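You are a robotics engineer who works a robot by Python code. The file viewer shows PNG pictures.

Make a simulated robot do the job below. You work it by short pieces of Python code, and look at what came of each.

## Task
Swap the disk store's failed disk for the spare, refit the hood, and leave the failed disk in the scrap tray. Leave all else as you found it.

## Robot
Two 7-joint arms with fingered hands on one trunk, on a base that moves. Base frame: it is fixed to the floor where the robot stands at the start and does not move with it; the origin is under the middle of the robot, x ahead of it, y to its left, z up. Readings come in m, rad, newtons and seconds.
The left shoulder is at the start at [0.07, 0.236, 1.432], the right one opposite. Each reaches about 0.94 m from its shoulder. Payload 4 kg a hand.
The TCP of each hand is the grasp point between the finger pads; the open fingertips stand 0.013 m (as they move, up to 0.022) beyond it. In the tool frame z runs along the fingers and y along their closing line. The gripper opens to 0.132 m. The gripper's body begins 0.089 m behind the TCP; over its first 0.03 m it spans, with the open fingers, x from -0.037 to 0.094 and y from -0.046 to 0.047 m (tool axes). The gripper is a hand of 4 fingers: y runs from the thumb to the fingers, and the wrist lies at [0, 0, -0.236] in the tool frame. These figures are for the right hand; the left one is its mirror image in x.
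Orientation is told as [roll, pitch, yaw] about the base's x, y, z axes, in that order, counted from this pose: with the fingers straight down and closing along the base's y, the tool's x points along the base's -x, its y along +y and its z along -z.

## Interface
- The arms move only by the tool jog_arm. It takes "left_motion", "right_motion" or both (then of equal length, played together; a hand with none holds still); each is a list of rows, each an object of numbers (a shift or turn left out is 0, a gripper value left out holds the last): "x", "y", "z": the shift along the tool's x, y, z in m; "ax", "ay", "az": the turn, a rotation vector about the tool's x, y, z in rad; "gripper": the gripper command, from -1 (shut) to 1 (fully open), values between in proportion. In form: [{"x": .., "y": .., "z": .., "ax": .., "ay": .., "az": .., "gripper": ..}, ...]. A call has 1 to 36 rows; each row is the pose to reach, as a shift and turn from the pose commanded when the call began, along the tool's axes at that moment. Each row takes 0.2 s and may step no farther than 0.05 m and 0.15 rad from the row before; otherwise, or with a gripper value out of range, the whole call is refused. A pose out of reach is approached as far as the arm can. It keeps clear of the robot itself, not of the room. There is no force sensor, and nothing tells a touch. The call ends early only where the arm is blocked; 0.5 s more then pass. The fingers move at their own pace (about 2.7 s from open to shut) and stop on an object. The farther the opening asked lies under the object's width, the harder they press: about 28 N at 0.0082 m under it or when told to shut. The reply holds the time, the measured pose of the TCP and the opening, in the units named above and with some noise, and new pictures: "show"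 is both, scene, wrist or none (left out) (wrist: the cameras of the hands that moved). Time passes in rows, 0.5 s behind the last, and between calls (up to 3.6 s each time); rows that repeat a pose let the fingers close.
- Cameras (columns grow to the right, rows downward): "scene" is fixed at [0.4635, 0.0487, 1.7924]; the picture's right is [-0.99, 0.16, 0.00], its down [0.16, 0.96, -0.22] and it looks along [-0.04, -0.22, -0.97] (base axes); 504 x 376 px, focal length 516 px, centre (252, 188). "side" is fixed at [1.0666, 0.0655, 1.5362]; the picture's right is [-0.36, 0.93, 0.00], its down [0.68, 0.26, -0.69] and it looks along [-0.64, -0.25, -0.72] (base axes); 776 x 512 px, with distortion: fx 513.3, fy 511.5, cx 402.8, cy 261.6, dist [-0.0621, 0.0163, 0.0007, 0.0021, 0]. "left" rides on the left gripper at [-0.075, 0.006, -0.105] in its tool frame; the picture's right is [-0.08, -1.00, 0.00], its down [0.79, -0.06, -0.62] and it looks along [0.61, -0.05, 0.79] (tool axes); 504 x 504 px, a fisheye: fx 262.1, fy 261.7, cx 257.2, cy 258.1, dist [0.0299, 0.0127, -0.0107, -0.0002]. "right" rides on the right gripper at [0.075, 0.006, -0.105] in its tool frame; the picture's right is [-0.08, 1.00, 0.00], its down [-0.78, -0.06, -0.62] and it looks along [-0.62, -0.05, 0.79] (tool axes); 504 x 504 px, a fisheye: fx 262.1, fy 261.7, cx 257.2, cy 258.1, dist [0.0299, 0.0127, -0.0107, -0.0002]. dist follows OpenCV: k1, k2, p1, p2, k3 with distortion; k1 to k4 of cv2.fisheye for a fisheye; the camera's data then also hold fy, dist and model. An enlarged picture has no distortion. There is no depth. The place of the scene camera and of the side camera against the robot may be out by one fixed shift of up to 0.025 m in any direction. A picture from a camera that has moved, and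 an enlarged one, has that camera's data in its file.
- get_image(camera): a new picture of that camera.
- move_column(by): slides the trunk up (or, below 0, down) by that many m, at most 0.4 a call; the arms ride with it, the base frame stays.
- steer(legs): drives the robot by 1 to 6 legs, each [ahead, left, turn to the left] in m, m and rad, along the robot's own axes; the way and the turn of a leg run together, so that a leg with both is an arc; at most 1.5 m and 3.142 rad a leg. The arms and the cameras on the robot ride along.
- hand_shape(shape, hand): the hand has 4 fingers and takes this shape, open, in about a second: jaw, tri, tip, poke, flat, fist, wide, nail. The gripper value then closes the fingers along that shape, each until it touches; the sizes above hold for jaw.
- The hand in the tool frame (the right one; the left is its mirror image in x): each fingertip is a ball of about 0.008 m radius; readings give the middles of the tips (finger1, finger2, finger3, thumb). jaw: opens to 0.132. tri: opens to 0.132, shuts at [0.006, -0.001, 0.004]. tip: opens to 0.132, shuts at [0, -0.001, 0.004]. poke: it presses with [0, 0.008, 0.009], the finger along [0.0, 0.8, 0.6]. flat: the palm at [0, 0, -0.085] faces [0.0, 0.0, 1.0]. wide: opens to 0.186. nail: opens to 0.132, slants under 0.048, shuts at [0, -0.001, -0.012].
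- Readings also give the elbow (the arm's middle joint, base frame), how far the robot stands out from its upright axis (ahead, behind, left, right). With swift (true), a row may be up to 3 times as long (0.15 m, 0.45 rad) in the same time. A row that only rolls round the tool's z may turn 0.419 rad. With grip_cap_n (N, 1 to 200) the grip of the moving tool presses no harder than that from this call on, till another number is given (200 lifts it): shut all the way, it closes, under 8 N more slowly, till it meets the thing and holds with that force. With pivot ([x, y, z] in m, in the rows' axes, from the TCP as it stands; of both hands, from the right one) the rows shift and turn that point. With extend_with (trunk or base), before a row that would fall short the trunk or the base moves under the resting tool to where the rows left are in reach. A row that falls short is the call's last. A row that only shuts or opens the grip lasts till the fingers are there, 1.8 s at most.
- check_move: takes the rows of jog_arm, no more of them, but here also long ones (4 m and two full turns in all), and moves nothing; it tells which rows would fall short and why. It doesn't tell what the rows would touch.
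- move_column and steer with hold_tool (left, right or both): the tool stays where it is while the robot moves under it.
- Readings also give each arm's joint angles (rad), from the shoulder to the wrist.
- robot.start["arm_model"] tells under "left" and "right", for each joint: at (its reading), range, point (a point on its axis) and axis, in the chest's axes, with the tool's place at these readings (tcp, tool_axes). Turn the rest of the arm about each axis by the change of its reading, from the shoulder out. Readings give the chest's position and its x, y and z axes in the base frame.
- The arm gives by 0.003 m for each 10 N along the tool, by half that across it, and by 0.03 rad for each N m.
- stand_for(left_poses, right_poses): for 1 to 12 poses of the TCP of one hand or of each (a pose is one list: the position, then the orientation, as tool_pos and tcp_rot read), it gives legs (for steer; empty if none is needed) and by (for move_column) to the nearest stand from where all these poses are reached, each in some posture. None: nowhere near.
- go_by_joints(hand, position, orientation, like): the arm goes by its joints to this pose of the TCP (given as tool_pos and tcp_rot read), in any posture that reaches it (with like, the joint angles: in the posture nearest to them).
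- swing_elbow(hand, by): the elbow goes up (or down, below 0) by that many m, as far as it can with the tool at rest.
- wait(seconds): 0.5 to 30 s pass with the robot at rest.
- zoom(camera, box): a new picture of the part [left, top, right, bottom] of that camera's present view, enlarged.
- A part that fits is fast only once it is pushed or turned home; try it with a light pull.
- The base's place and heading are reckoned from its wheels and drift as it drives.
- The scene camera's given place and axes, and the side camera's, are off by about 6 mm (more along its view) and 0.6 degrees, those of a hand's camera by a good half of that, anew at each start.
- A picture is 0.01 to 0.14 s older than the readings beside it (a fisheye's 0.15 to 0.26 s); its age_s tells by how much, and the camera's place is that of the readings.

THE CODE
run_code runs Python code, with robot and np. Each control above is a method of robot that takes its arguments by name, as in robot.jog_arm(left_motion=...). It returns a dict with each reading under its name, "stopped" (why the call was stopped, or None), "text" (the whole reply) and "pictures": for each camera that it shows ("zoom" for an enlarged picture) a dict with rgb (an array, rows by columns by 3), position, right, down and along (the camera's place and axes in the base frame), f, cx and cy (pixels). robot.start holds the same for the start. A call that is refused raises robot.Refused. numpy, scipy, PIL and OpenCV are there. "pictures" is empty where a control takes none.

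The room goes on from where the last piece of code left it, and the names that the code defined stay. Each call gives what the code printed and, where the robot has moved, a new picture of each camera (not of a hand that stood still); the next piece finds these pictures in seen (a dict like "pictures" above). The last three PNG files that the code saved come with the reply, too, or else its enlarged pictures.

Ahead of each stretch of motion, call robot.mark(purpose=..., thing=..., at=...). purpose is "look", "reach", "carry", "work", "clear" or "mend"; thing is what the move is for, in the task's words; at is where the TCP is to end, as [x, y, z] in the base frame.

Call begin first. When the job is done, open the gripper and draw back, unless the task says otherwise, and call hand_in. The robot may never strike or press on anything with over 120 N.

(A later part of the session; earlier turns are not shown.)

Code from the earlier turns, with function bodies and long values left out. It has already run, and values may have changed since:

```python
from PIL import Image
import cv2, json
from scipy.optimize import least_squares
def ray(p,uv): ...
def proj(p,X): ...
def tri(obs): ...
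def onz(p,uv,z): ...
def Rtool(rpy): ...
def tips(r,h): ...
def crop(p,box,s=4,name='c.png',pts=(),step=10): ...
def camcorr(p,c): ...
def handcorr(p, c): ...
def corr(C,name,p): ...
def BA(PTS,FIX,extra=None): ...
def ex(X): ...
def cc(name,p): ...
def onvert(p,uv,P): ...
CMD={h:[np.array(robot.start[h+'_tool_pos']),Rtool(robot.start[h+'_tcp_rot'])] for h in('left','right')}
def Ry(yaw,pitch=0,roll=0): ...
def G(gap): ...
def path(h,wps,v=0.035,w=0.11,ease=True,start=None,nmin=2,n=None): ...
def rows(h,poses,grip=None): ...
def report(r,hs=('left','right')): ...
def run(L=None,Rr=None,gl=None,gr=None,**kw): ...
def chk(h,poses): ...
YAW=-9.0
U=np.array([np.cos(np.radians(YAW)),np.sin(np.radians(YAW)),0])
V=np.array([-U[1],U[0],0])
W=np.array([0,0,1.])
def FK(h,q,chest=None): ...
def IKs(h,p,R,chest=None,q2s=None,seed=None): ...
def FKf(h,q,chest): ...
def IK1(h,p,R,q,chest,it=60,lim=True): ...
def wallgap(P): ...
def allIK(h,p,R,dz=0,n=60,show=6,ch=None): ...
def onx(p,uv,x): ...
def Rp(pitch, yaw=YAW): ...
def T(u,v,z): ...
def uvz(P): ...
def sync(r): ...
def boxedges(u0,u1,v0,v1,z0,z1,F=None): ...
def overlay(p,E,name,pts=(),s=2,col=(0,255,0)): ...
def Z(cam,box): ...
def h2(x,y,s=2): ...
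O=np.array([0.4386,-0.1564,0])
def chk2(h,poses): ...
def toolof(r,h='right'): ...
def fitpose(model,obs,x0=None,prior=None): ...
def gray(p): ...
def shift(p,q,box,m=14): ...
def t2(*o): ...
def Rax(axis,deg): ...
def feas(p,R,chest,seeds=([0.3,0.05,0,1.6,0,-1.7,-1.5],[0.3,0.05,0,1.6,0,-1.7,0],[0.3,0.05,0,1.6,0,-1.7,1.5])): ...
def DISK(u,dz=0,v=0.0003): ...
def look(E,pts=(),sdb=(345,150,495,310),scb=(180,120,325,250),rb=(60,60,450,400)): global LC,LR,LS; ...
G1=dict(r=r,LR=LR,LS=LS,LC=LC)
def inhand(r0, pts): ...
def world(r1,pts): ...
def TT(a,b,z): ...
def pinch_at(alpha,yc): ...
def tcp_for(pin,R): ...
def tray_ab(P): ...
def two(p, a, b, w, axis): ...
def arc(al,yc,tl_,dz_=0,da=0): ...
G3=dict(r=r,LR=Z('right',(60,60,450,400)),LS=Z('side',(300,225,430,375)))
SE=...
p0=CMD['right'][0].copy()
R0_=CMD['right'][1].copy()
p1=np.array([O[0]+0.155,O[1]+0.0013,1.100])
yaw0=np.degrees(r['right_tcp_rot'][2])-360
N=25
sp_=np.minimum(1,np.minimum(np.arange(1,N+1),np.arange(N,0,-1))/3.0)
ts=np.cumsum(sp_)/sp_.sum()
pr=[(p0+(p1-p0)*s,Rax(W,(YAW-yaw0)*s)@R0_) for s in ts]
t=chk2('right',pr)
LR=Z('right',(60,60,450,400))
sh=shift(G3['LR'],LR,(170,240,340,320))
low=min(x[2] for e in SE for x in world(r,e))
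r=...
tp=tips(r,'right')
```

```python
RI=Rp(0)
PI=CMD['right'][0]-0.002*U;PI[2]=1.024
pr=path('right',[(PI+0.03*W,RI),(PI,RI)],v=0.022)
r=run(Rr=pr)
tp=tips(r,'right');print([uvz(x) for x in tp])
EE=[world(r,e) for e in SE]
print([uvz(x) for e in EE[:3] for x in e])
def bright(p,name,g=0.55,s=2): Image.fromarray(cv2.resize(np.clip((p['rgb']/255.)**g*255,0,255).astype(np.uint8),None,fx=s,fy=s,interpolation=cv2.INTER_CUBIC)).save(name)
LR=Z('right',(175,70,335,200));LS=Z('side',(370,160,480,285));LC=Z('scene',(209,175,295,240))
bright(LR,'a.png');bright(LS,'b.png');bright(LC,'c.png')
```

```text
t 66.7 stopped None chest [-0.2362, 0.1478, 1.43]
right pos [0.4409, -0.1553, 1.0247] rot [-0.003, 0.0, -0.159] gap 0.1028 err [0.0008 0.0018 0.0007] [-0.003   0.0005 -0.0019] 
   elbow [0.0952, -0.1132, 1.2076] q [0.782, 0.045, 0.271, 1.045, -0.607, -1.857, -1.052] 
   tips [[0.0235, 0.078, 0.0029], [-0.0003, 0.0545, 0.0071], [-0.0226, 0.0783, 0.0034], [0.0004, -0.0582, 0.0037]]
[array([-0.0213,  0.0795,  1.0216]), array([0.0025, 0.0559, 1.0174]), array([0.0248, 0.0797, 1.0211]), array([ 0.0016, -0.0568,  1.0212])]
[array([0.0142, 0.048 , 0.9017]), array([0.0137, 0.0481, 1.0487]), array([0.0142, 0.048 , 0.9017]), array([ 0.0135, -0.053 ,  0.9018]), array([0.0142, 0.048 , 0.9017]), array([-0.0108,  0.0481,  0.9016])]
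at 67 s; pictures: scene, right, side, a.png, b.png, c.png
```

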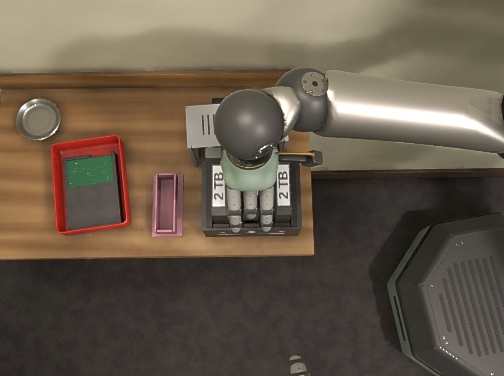

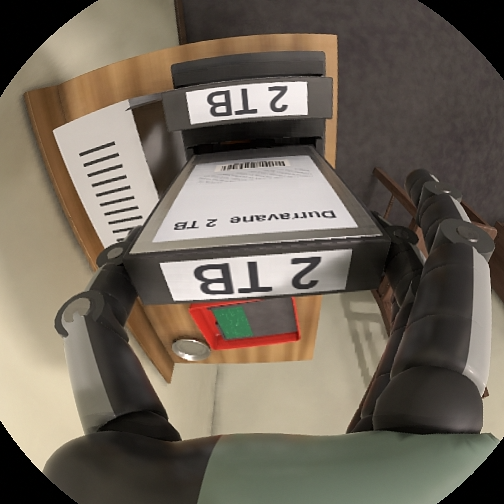

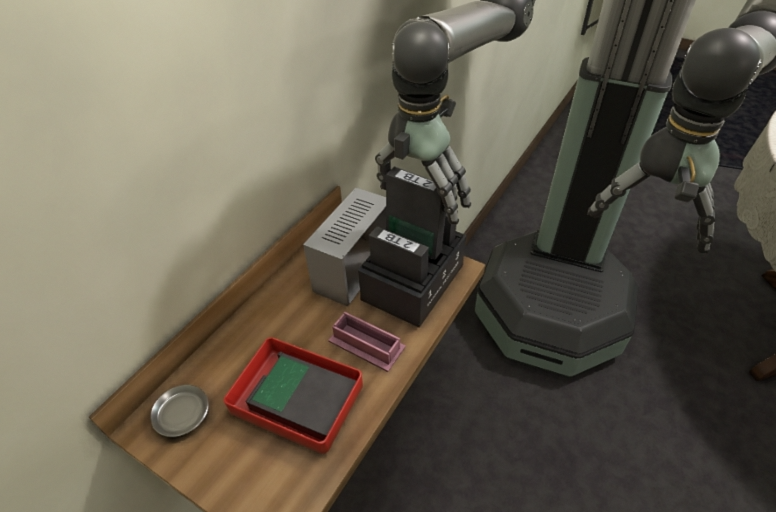

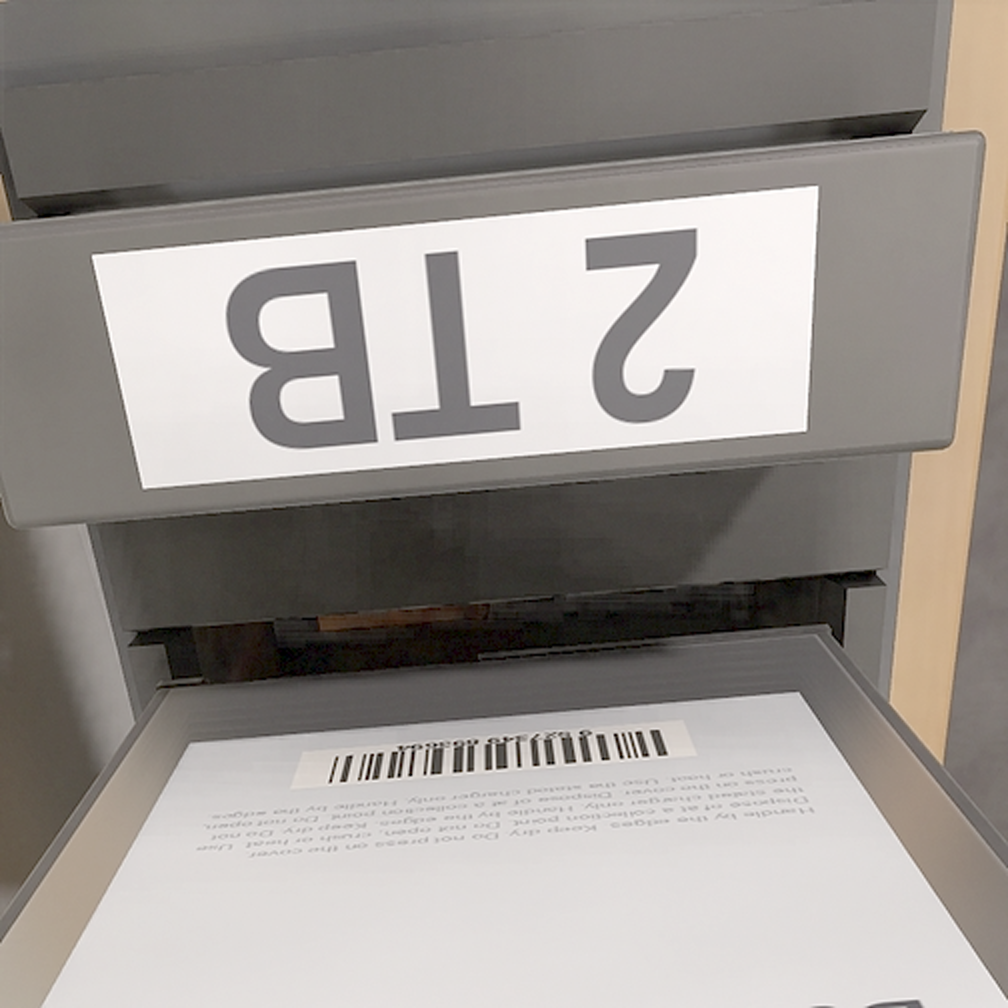

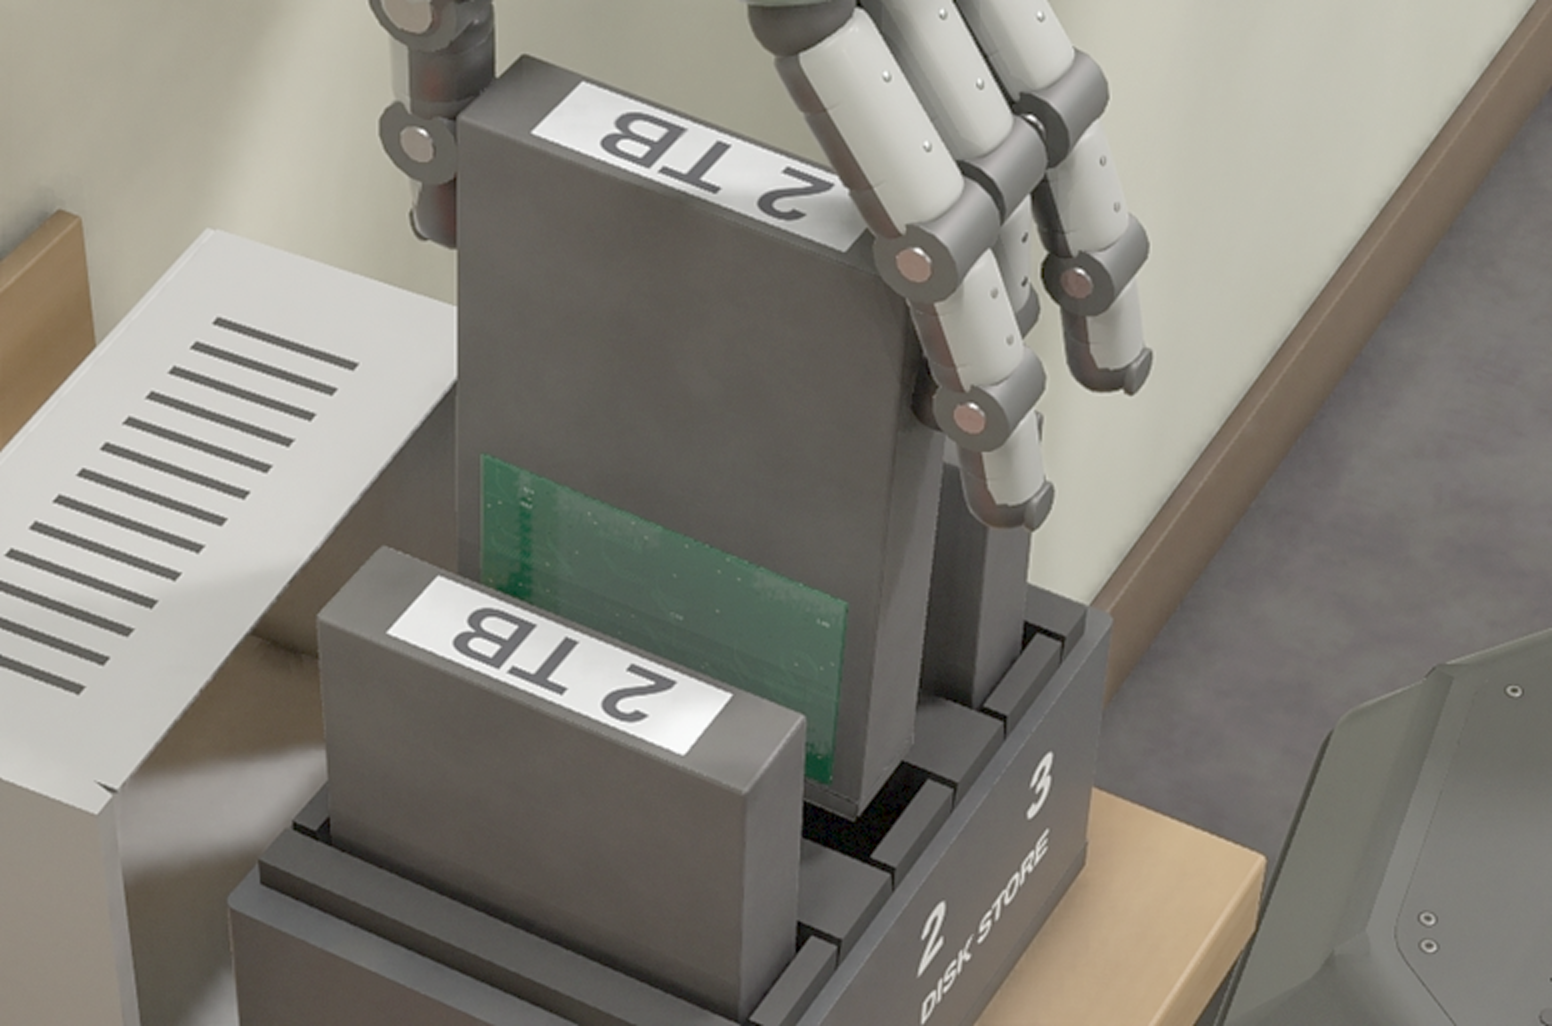

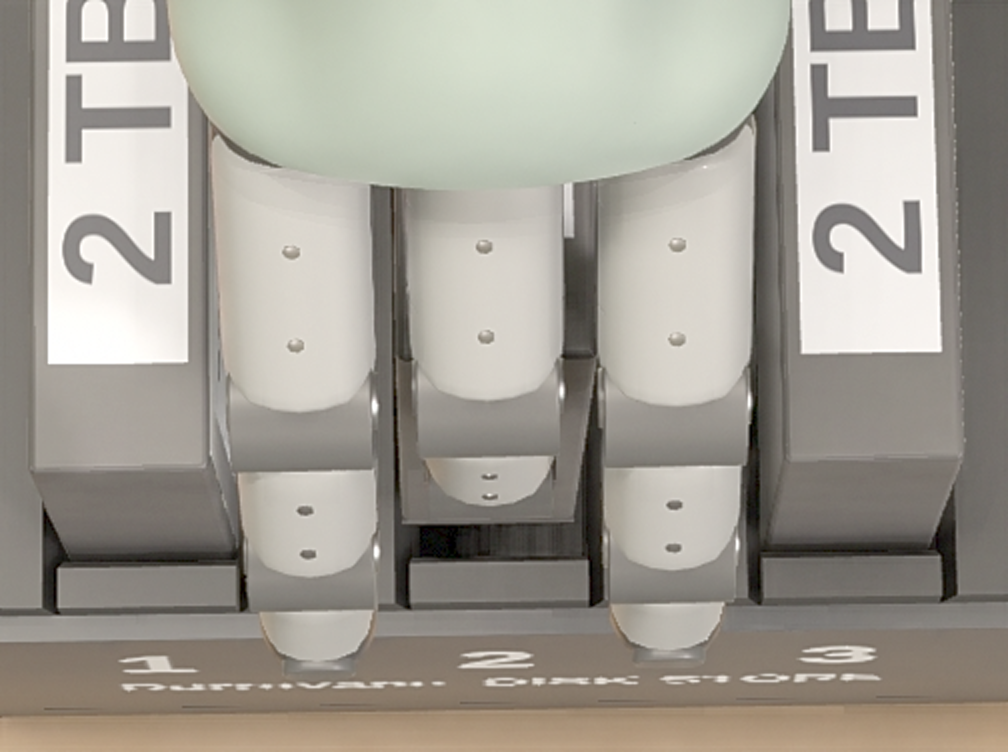

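```python
s_=cc('side',LS);c_=cc('scene',LC);r_=cc('right',LR)
print('spare foot +u',t2((s_,h2(857,819)),(c_,h2(402,524))))
print('spare foot -u',t2((s_,h2(913,752)),(c_,h2(575,522))))
print('mouth front piece inner',t2((s_,h2(873,856)),(c_,h2(411,560))),t2((s_,h2(931,780)),(c_,h2(588,558))))
print('bay1 top front',t2((s_,h2(744,795)),(c_,h2(31,470))),t2((s_,h2(805,717)),(c_,h2(209,468))))
print('spare top front (scene)',[uvz(onz(c_,h2(*uv),1.051)) for uv in[(395,358),(597,356)]])
print('bay3 top front (scene)',[uvz(onz(c_,h2(*uv),0.9615)) for uv in[(783,460),(961,458)]])
def onplane(p,uv,n,d0):
    o,d=ray(p,uv);return o+d*((d0-(o-O)@n)/(d@n))
print('spare top back (side)',[uvz(onz(s_,h2(*uv),1.051)) for uv in[(457,118),(525,55)]])
print('bay1 top back (side)',[uvz(onz(s_,h2(*uv),0.9615)) for uv in[(318,617),(384,546)]])
print('hand cam: foot',[uvz(x) for x in (onz(r_,h2(159,683),0.904),onz(r_,h2(829,623),0.904))],'mouth ends',[uvz(x) for x in (onz(r_,h2(165,645),0.895),onz(r_,h2(846,588),0.895))],'mouth side',[uvz(x) for x in (onz(r_,h2(127,631),0.895),onz(r_,h2(876,570),0.895))])
```

```text
spare foot +u (array([0.0147, 0.0497, 0.9069]), [0.0006, 0.0006])
spare foot -u (array([-0.0116,  0.0497,  0.9046]), [0.0008, 0.0008])
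mouth front piece inner (array([0.0135, 0.0536, 0.8963]), [0.0006, 0.0006]) (array([-0.0135,  0.0538,  0.8962]), [0.0007, 0.0007])
bay1 top front (array([0.0667, 0.0496, 0.96  ]), [0.0, 0.0]) (array([0.0413, 0.0498, 0.9602]), [0.0001, 0.0001])
spare top front (scene) [array([0.0128, 0.0528, 1.051 ]), array([-0.013,  0.053,  1.051])]
bay3 top front (scene) [array([-0.0406,  0.0505,  0.9615]), array([-0.0659,  0.0506,  0.9615])]
spare top back (side) [array([ 0.009 , -0.0501,  1.051 ]), array([-0.016 , -0.0493,  1.051 ])]
bay1 top back (side) [array([ 0.0672, -0.0506,  0.9615]), array([ 0.0419, -0.0504,  0.9615])]
hand cam: foot [array([-0.0132, -0.0579,  0.904 ]), array([-0.0131,  0.0454,  0.904 ])] mouth ends [array([-0.0165, -0.058 ,  0.895 ]), array([-0.0157,  0.0495,  0.895 ])] mouth side [array([-0.0191, -0.0635,  0.895 ]), array([-0.0179,  0.0539,  0.895 ])]
at 67 s; pictures: none, as the robot has not moved
```

```python
robot.mark(purpose='work',thing='spare disk',at=[float(v) for v in T(0,0,0.934)])
Rc_=Rax(U,0.8)@Rax(V,0.9);cen=T(0,0,0.978)
RI2=Rc_@RI;PI2=cen+Rc_@(PI-cen)
LRa=Z('right',(60,60,450,400))
pr=[(PI2-z*W,RI2) for z in (0.002,0.006,0.011,0.017,0.025,0.035,0.045,0.05)]
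r=run(Rr=pr)
LR=Z('right',(60,60,450,400));print('in-hand shift px',shift(LRa,LR,(170,240,340,320)))
LS=Z('side',(370,160,480,285));LC=Z('scene',(209,175,295,240))
bright(LR,'a.png');bright(LS,'b.png',s=1);bright(LC,'c.png')
```

```text
t 68.6 stopped None chest [-0.2362, 0.1476, 1.43]
right pos [0.4407, -0.1564, 0.9742] rot [0.012, 0.018, -0.159] gap 0.1028 err [-0.      0.0014  0.0002] [-0.0016  0.0026 -0.0021] 
   elbow [0.0898, -0.1227, 1.205] q [0.775, 0.089, 0.216, 0.904, -0.581, -1.714, -1.052] 
   tips [[0.0235, 0.078, 0.0029], [-0.0003, 0.0545, 0.0071], [-0.0226, 0.0783, 0.0034], [0.0004, -0.0582, 0.0037]]
in-hand shift px (np.float32(-0.19292925), np.float32(-0.30073497), 0.9286462664604187)
at 69 s; pictures: scene, right, side, a.png, b.png, c.png
```

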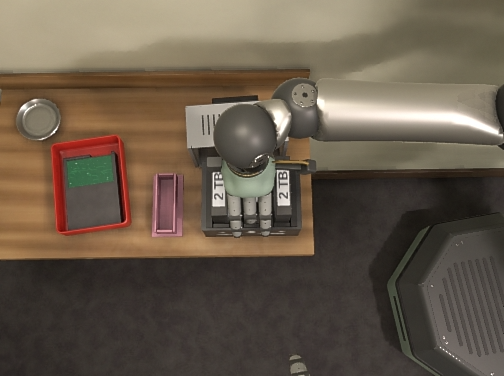

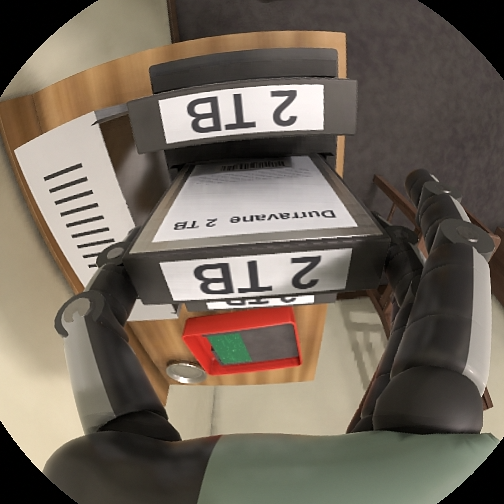

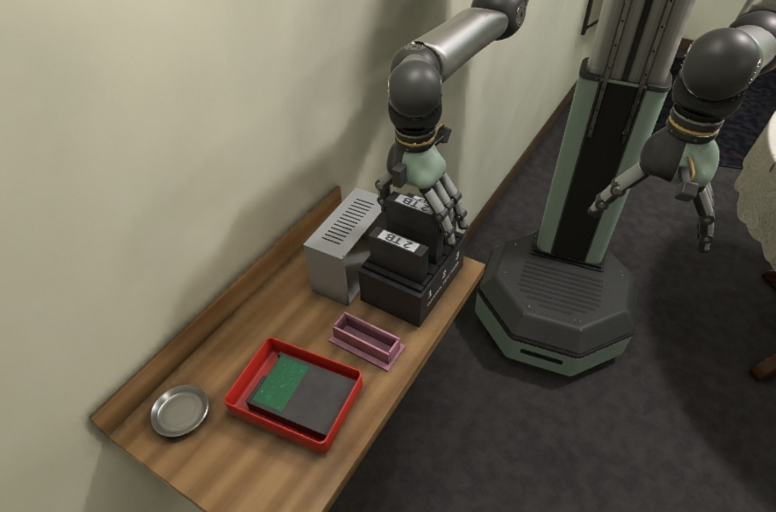

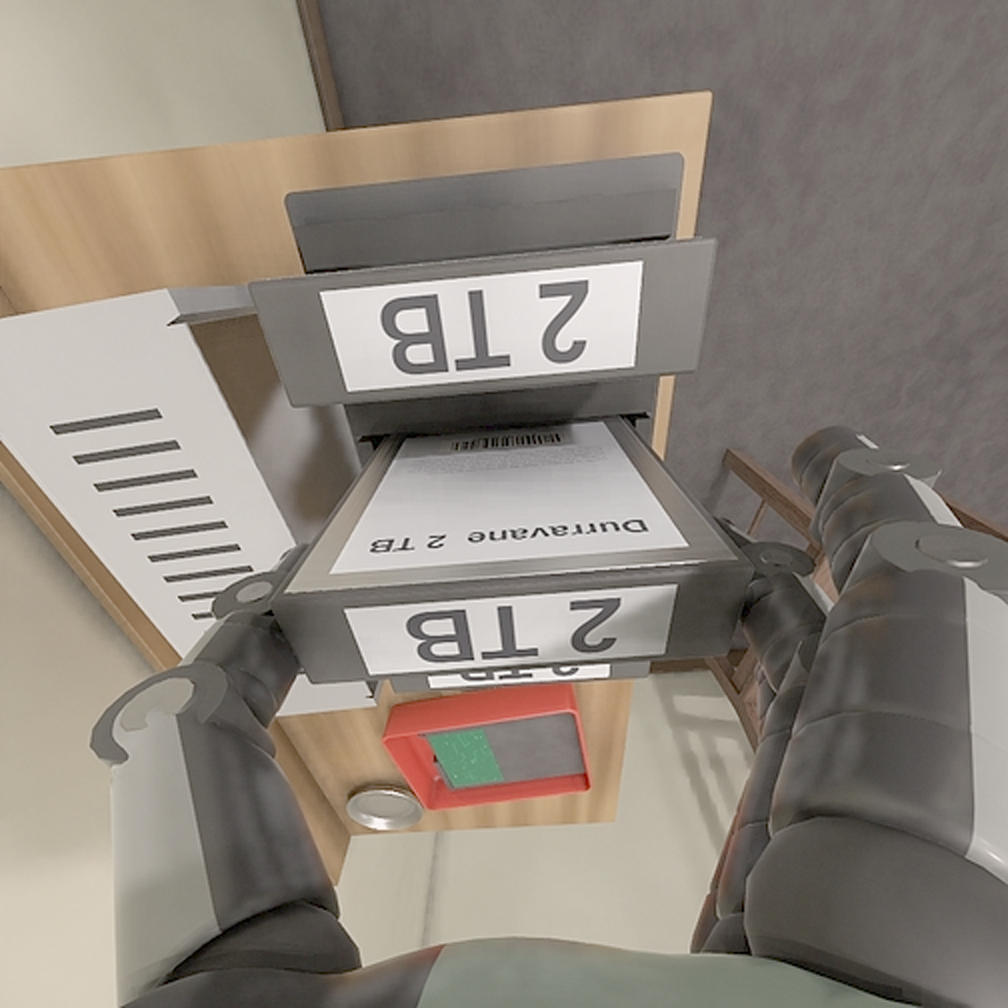

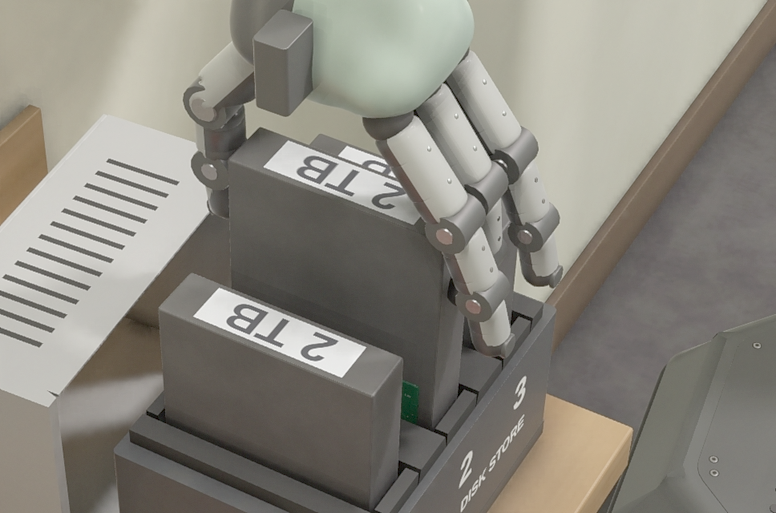

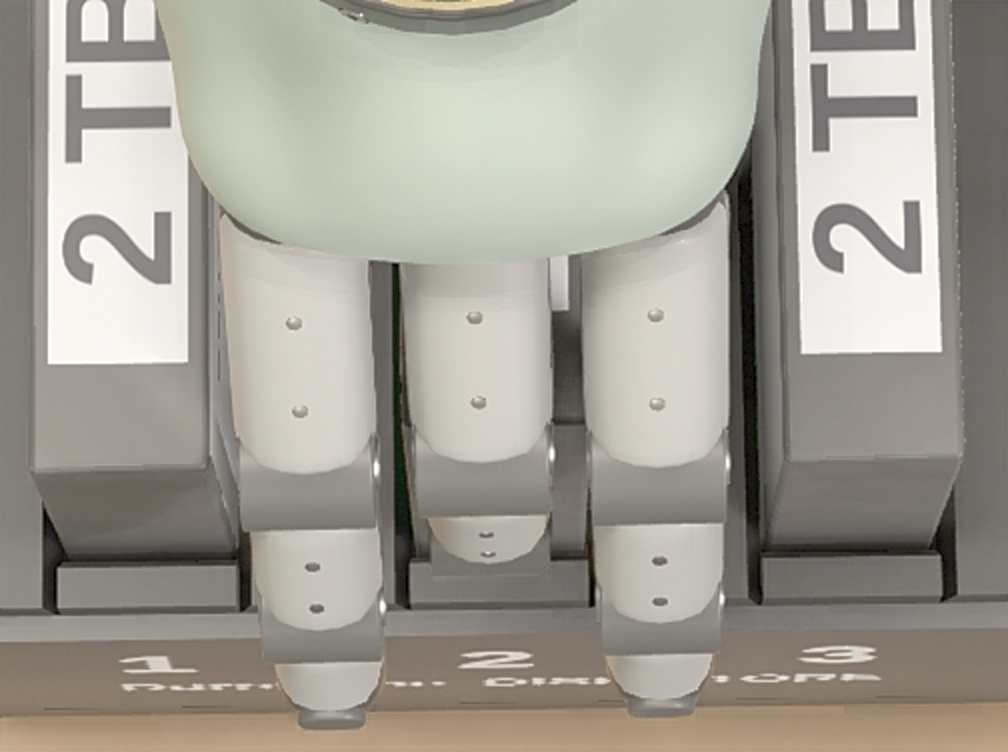

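```python
pr=[(PI2-z*W,RI2) for z in (0.058,0.070,0.079,0.085,0.089,0.092,0.0945)]
r=run(Rr=pr)
LR=Z('right',(60,60,450,400));print('in-hand shift px',shift(LRa,LR,(170,240,340,320)))
LS=Z('side',(365,165,485,290))
E=DISK(0.0003)+DISK(-0.0535)+DISK(0.054)
overlay(cc('side',LS),E,'b.png',s=2)
Image.fromarray(np.hstack([G1['LS']['rgb'][80:420,140:500],LS['rgb'][80:420,140:500]]).repeat(2,0).repeat(2,1)).save('c.png')
bright(LR,'a.png')
```

```text
t 70.2 stopped None chest [-0.2377, 0.1483, 1.4317]
right pos [0.4409, -0.1578, 0.9338] rot [0.015, 0.016, -0.159] gap 0.1024 err [0.0002 0.     0.0043] [ 0.0011  0.0001 -0.0022] 
   elbow [0.0947, -0.1374, 1.2109] q [0.785, 0.126, 0.143, 0.763, -0.541, -1.566, -1.063] 
   tips [[0.0235, 0.078, 0.0029], [-0.0003, 0.0545, 0.0071], [-0.0226, 0.0783, 0.0034], [0.0004, -0.0582, 0.0037]]
in-hand shift px (np.float32(-0.08302469), np.float32(0.062253676), 0.6780213713645935)
at 70 s; pictures: scene, right, side, b.png, c.png, a.png
```

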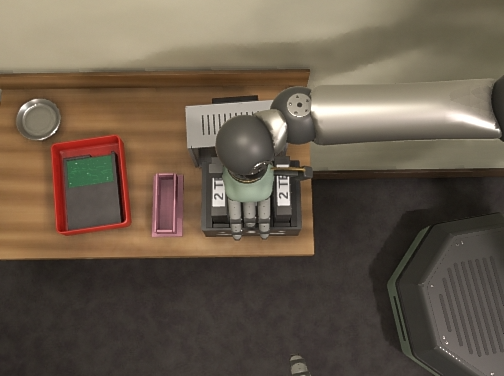

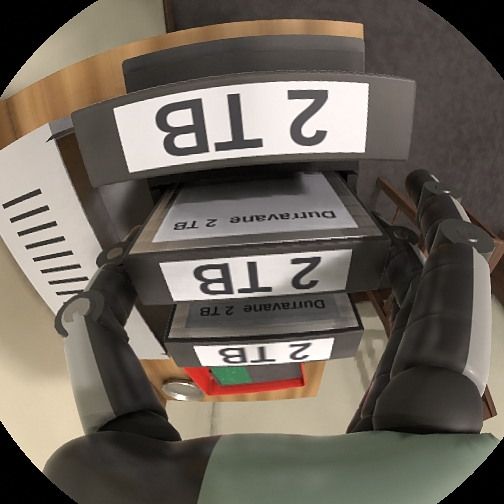

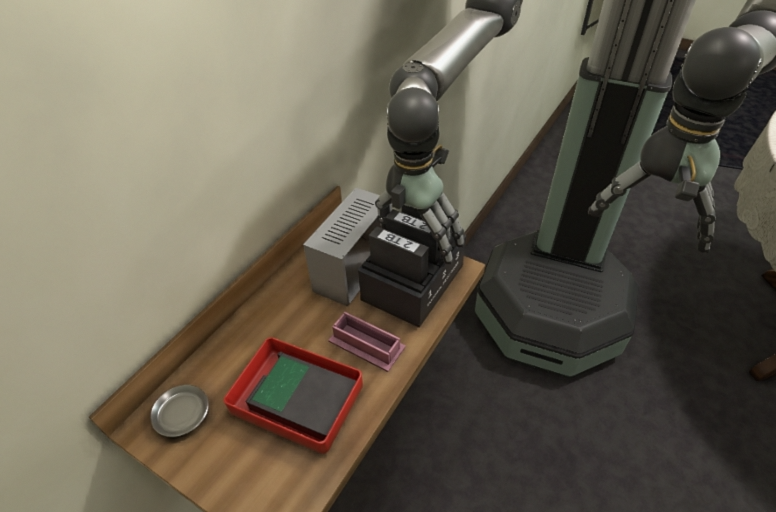

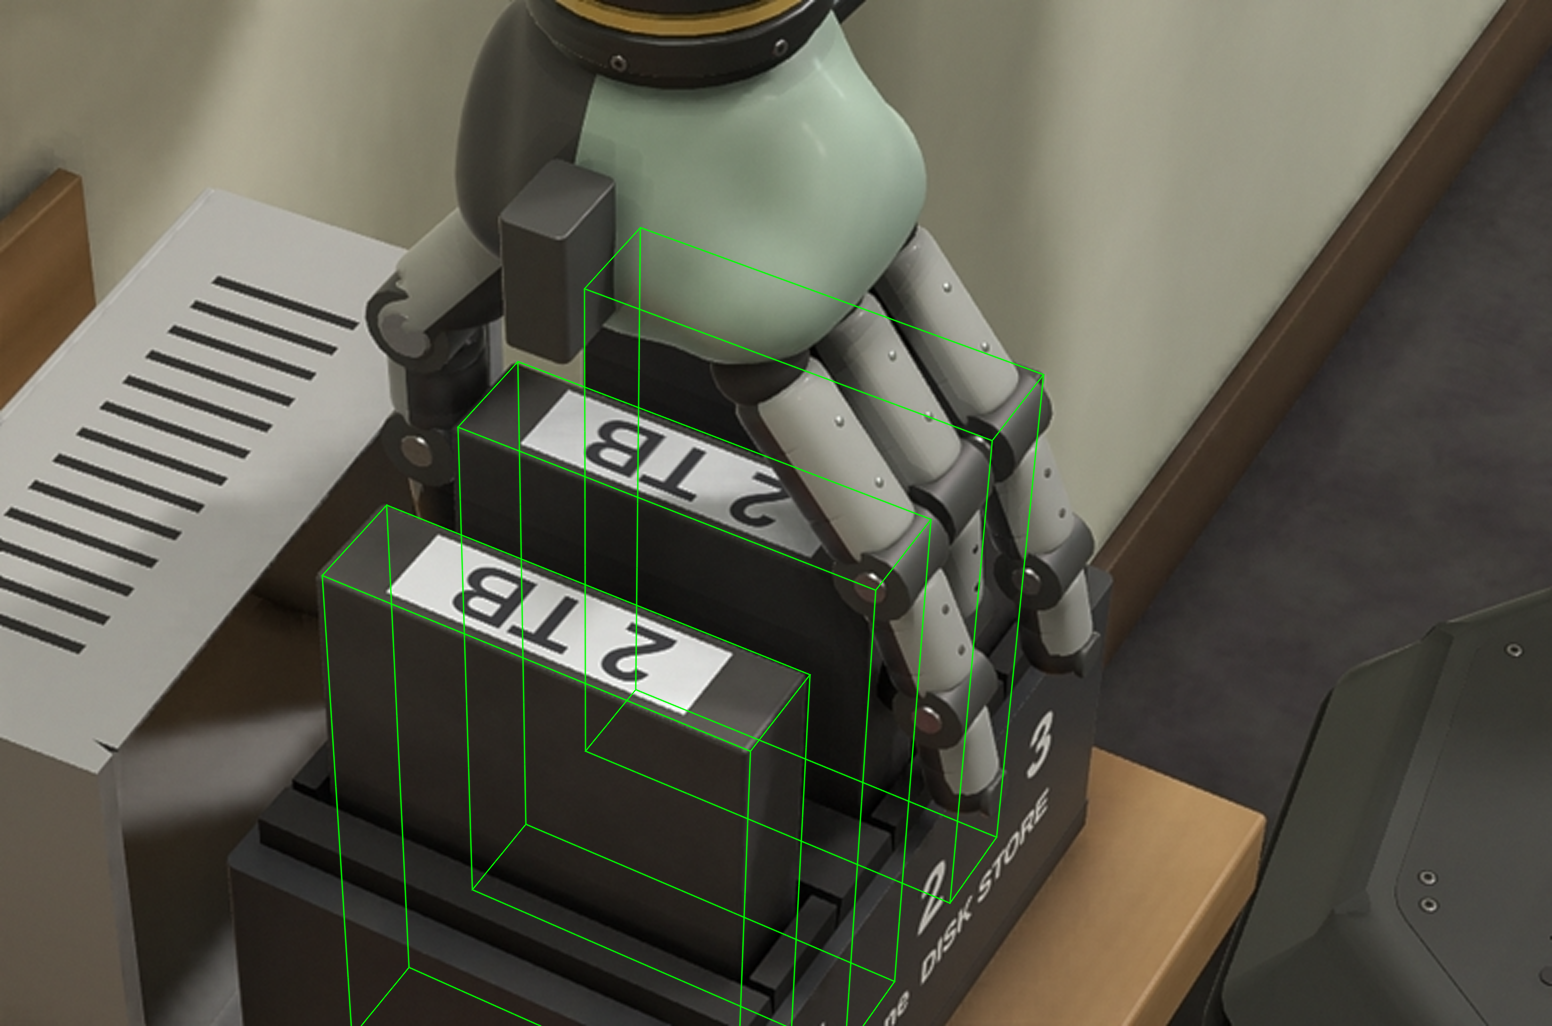

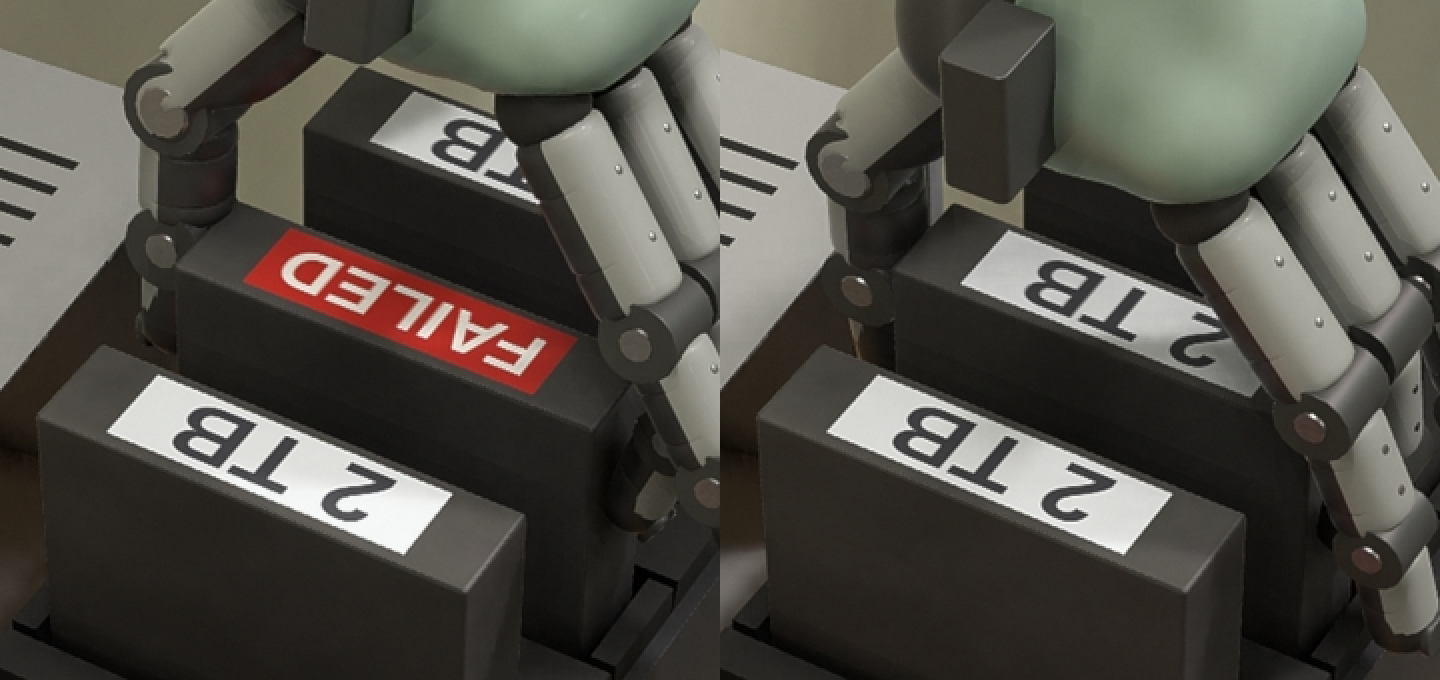

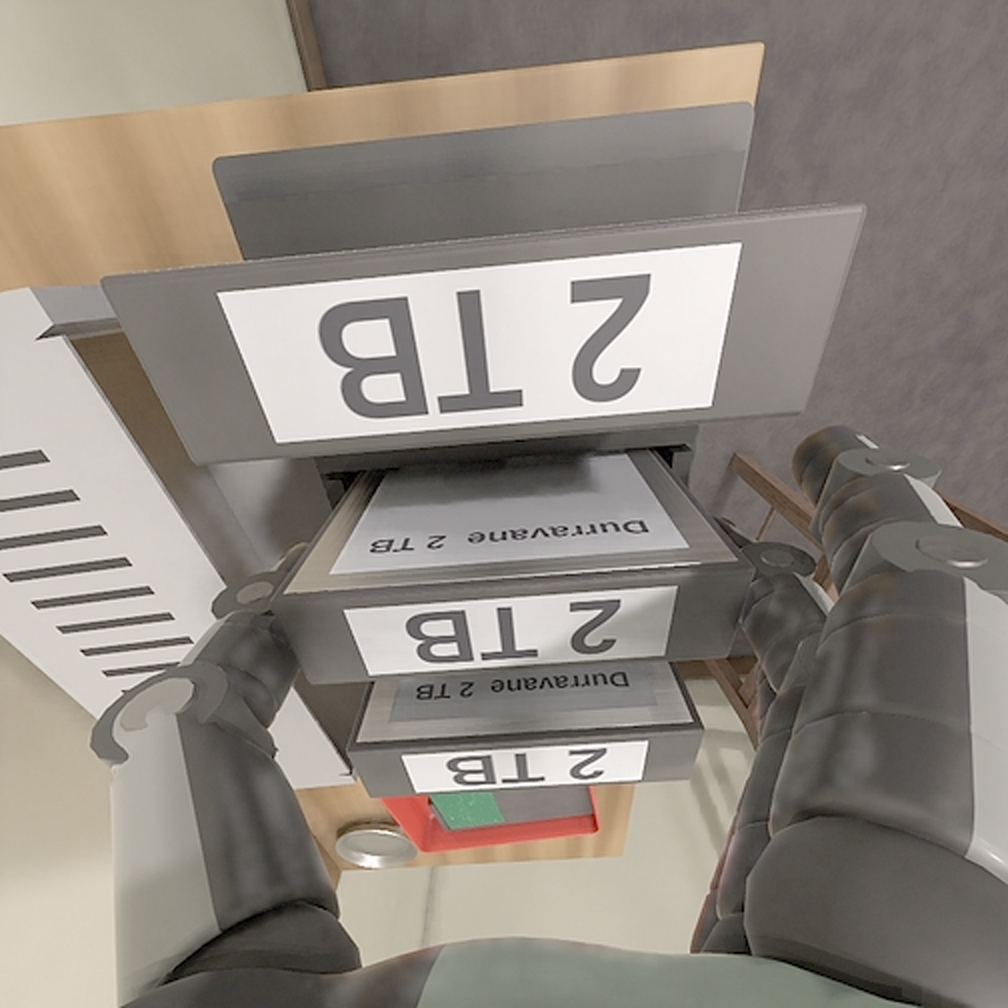

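```python
LSa=Z('side',(385,200,455,262))
pc=CMD['right'][0].copy()
r=run(Rr=[(pc+0.003*W,RI2),(pc+0.0058*W,RI2)])
LSb=Z('side',(385,200,455,262))
print('spare label',shift(LSa,LSb,(180,110,330,190)),'bay 1 label',shift(LSa,LSb,(80,260,300,360)),'hand',shift(LSa,LSb,(480,100,600,250)))
print('mm per px',1000*0.9/LSb['f'])
Image.fromarray(np.hstack([LSa['rgb'],LSb['rgb']])).save('a.png')
```

```text
t 71.2 stopped None chest [-0.2356, 0.1474, 1.4299]
right pos [0.441, -0.1577, 0.9362] rot [0.014, 0.018, -0.16] gap 0.1025 err [0.0003 0.0001 0.0009] [ 0.0004  0.0023 -0.0031] 
   elbow [0.0918, -0.1333, 1.2068] q [0.777, 0.122, 0.152, 0.785, -0.548, -1.583, -1.058] 
   tips [[0.0235, 0.078, 0.0029], [-0.0003, 0.0545, 0.0071], [-0.0226, 0.0783, 0.0034], [0.0004, -0.0582, 0.0037]]
spare label (np.float32(3.7553396), np.float32(-6.0848064), 0.9967697858810425) bay 1 label (np.float32(0.00046285003), np.float32(-0.0054316046), 0.9998728632926941) hand (np.float32(3.9928071), np.float32(-6.2818446), 0.9953479170799255)
mm per px 0.21306313770980798
at 71 s; pictures: scene, side, a.png
```

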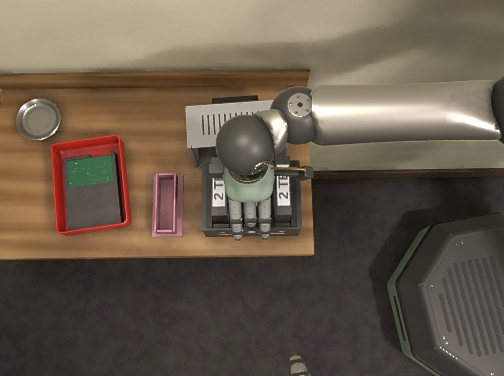

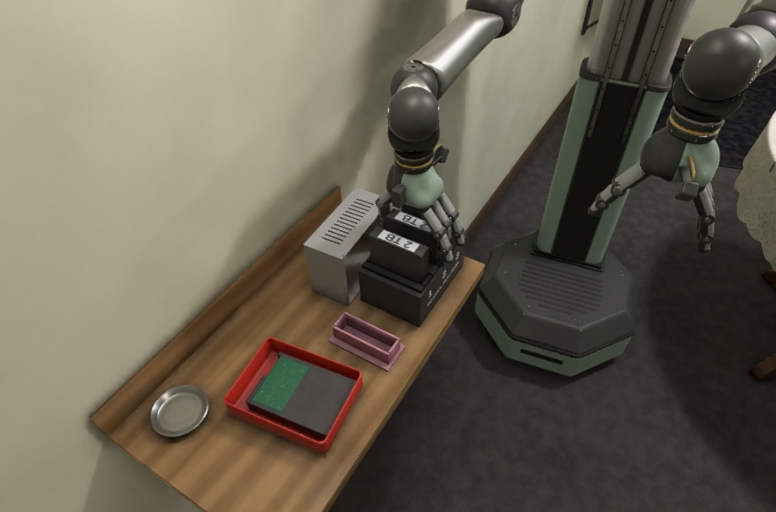

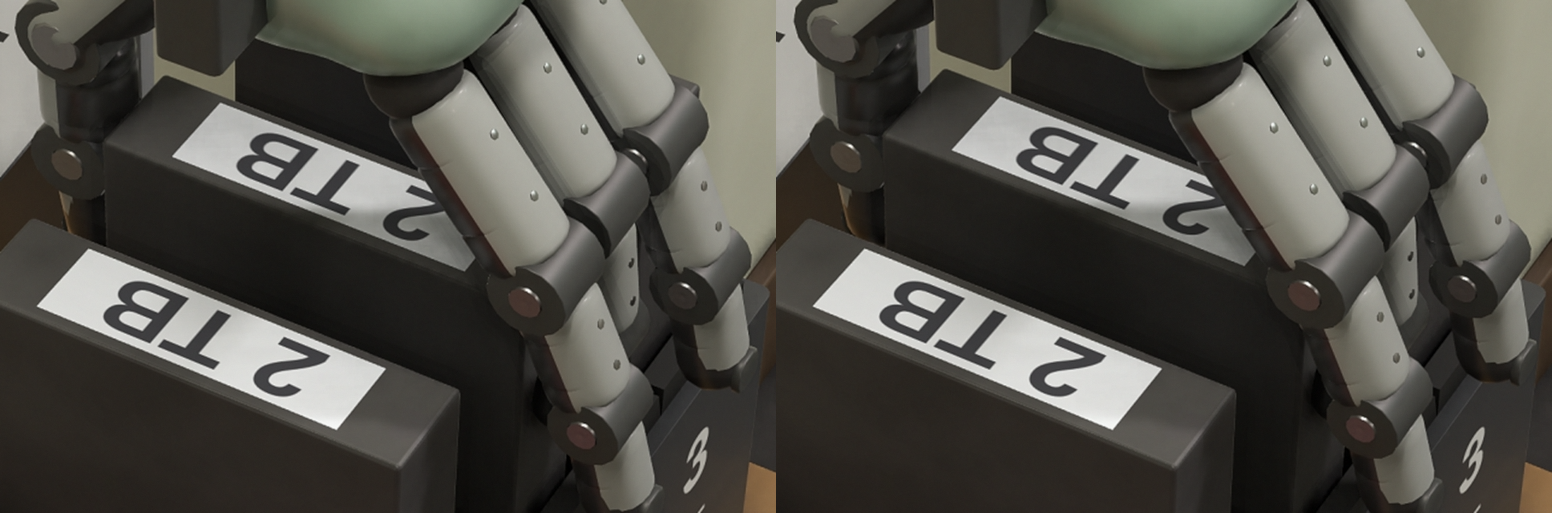

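```python
r=run(Rr=[(pc+0.002*W,RI2),(pc-0.0015*W,RI2),(pc-0.004*W,RI2)])
LSc=Z('side',(385,200,455,262))
print('spare label vs first push',shift(LSa,LSc,(180,110,330,190)),'bay 1 label',shift(LSa,LSc,(80,260,300,360)),'hand',shift(LSa,LSc,(480,100,600,250)))
LR=Z('right',(90,60,410,390))
def labels(p,thr,minarea=400):
    g=cv2.GaussianBlur(gray(p),(3,3),0.7);g=cv2.resize(g,None,fx=4,fy=4,interpolation=cv2.INTER_CUBIC)
    m=(g>thr).astype(np.uint8);cs,_=cv2.findContours(m,cv2.RETR_EXTERNAL,cv2.CHAIN_APPROX_NONE);out=[]
    for c in cs:
        if cv2.contourArea(c)<minarea*16: continue
        hull=cv2.convexHull(c);ap=cv2.approxPolyDP(hull,0.02*cv2.arcLength(hull,True),True)
        if len(ap)==4: out.append((ap[:,0,:]+0.5)/4-0.5)
    return out
for th in(100,120): print(th,[np.round(x,1).tolist() for x in labels(LR,th)])
bright(LR,'a.png',g=1)
```

```text
t 72.1 stopped None chest [-0.2388, 0.1478, 1.4305]
right pos [0.4416, -0.1578, 0.9331] rot [0.014, 0.011, -0.159] gap 0.1021 err [0.0009 0.     0.0076] [-0.0007 -0.0047 -0.0021] 
   elbow [0.0895, -0.1346, 1.2112] q [0.789, 0.127, 0.134, 0.752, -0.538, -1.557, -1.063] 
   tips [[0.0235, 0.078, 0.0029], [-0.0004, 0.0539, 0.0055], [-0.0226, 0.0783, 0.0034], [0.0004, -0.0582, 0.0037]]
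spare label vs first push (np.float32(1.1125621), np.float32(-1.6969664), 0.9940268993377686) bay 1 label (np.float32(-0.0008675126), np.float32(0.0020224664), 0.9998762607574463) hand (np.float32(2.151659), np.float32(0.84836876), 0.9975406527519226)
100 [[[388.6, 387.4], [412.1, 388.4], [421.9, 406.6], [395.1, 402.9]], [[239.4, 407.6], [162.4, 412.9], [171.6, 386.6], [231.9, 397.9]], [[386.4, 398.4], [295.9, 403.9], [300.6, 393.9], [377.6, 380.4]], [[376.1, 309.9], [367.1, 354.9], [170.9, 368.9], [152.6, 325.9]], [[384.1, 281.9], [113.4, 312.9], [169.1, 257.4], [336.4, 222.4]], [[264.4, -0.4], [85.1, 92.1], [-0.4, 101.1], [-0.4, -0.4]]]
120 [[[393.1, 414.1], [414.9, 458.6], [408.9, 475.1], [389.4, 425.9]], [[357.4, 412.9], [350.9, 439.1], [202.9, 447.4], [192.1, 423.1]], [[118.9, 376.4], [176.9, 457.9], [119.9, 443.9], [103.1, 404.9]], [[375.6, 309.6], [366.9, 354.4], [170.9, 368.6], [152.9, 325.9]], [[383.9, 282.1], [142.4, 300.6], [167.6, 259.9], [362.9, 253.4]], [[-0.4, 196.6], [74.4, 309.1], [50.6, 359.6], [-0.4, 364.4]], [[420.9, 79.9], [396.6, 190.4], [108.6, 214.1], [67.9, 114.4]]]
at 72 s; pictures: scene, side, a.png
```

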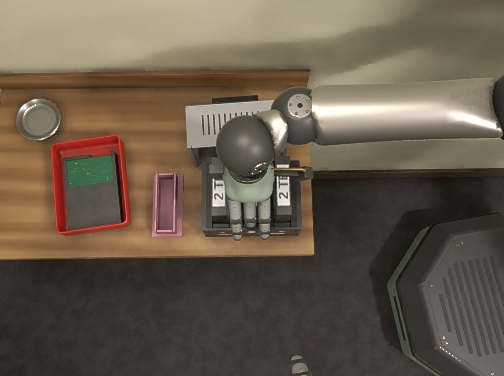

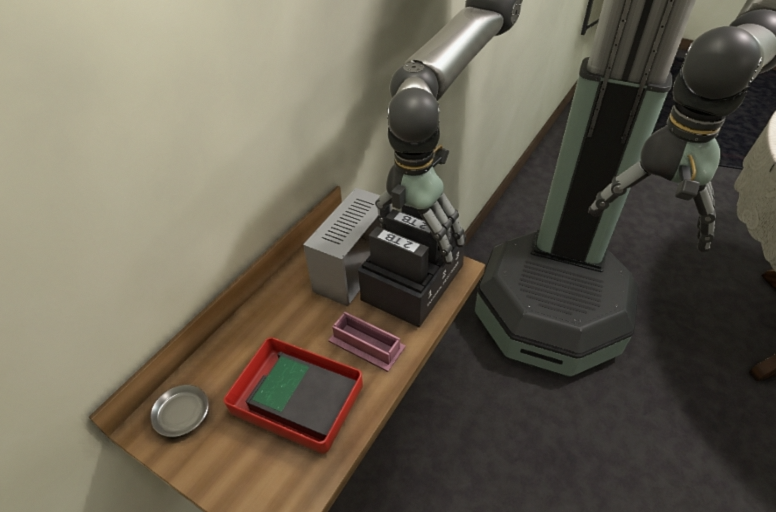

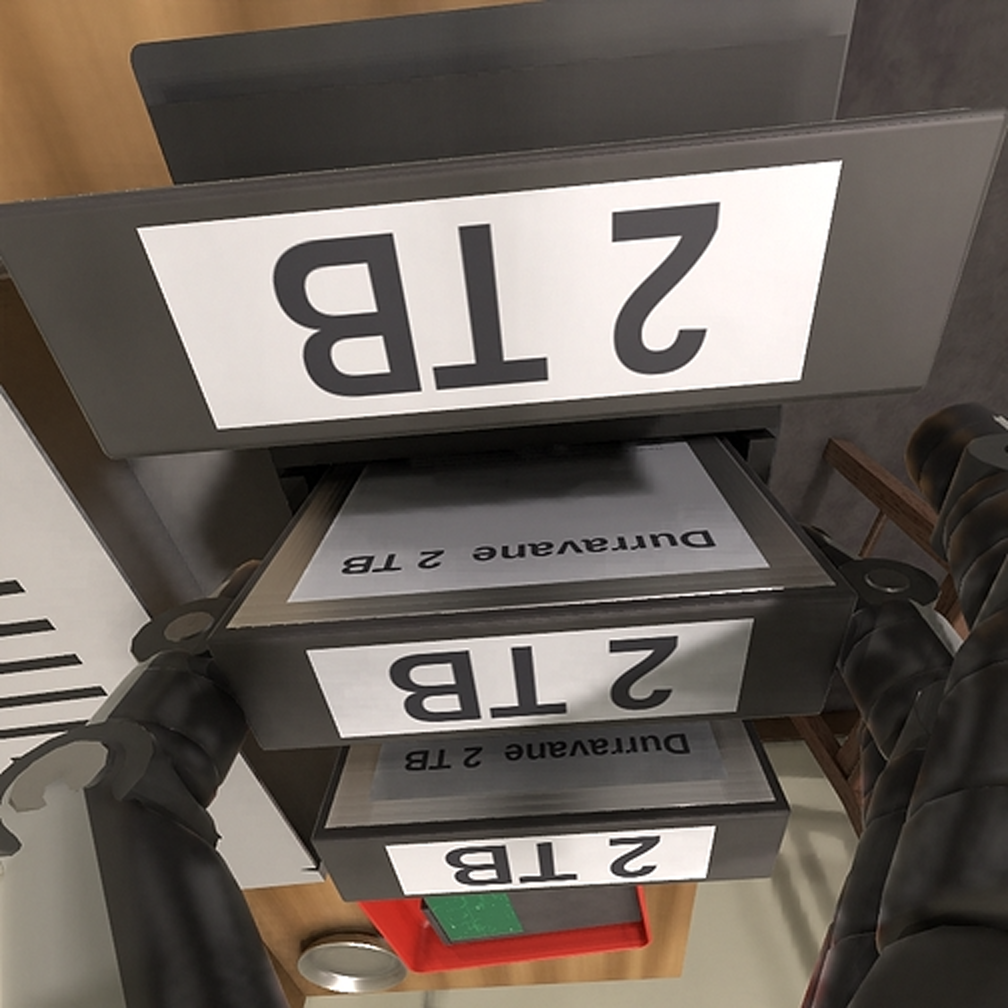

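```python
lab={'b3':[(135.5,228.5),(842,159.5),(801,380),(217,429)],'b2':[(305.5,651.5),(752,619),(734,709),(341,737.5)],'b1':[(384,846),(715,825.5),(702,879),(405,895)]}
r_=cc('right',LR)
def labfit(p,lab):
    def res(x):
        q=camcorr(p,np.r_[0,0,0,x[:3]]);out=[]
        for i,k in enumerate(('b3','b2','b1')):
            u,v,z=x[5+3*i:8+3*i];w,hh=x[3],x[4]
            for (su,sv),uv in zip(((-1,-1),(-1,1),(1,1),(1,-1)),lab[k]):
                out.append(proj(q,T(u+su*hh,v+sv*w,z))-h2(*uv))
        out.append([(x[7]-0.9615)*1e4,(x[13]-0.9615)*1e4])
        return np.concatenate(out)
    s=least_squares(res,np.r_[0,0,0,0.03,0.01,-0.054,0,0.9615,0,0,0.9615,0.054,0,0.9615],x_scale=0.01)
    print(s.x,np.abs(s.fun).max())
labfit(r_,lab)
HS=Z('side',(290,180,410,310));HC=Z('scene',(178,85,298,175));HR=Z('right',(0,90,220,380))
bright(HS,'b.png',g=0.7);bright(HC,'c.png',g=0.7)
```

```text
[ 0.0037 -0.0065  0.0076  0.0349  0.01   -0.0547 -0.0029  0.9615 -0.
 -0.0033  0.9611  0.0534 -0.0033  0.9615] 0.9435002709979017
at 72 s; pictures: b.png, c.png
```

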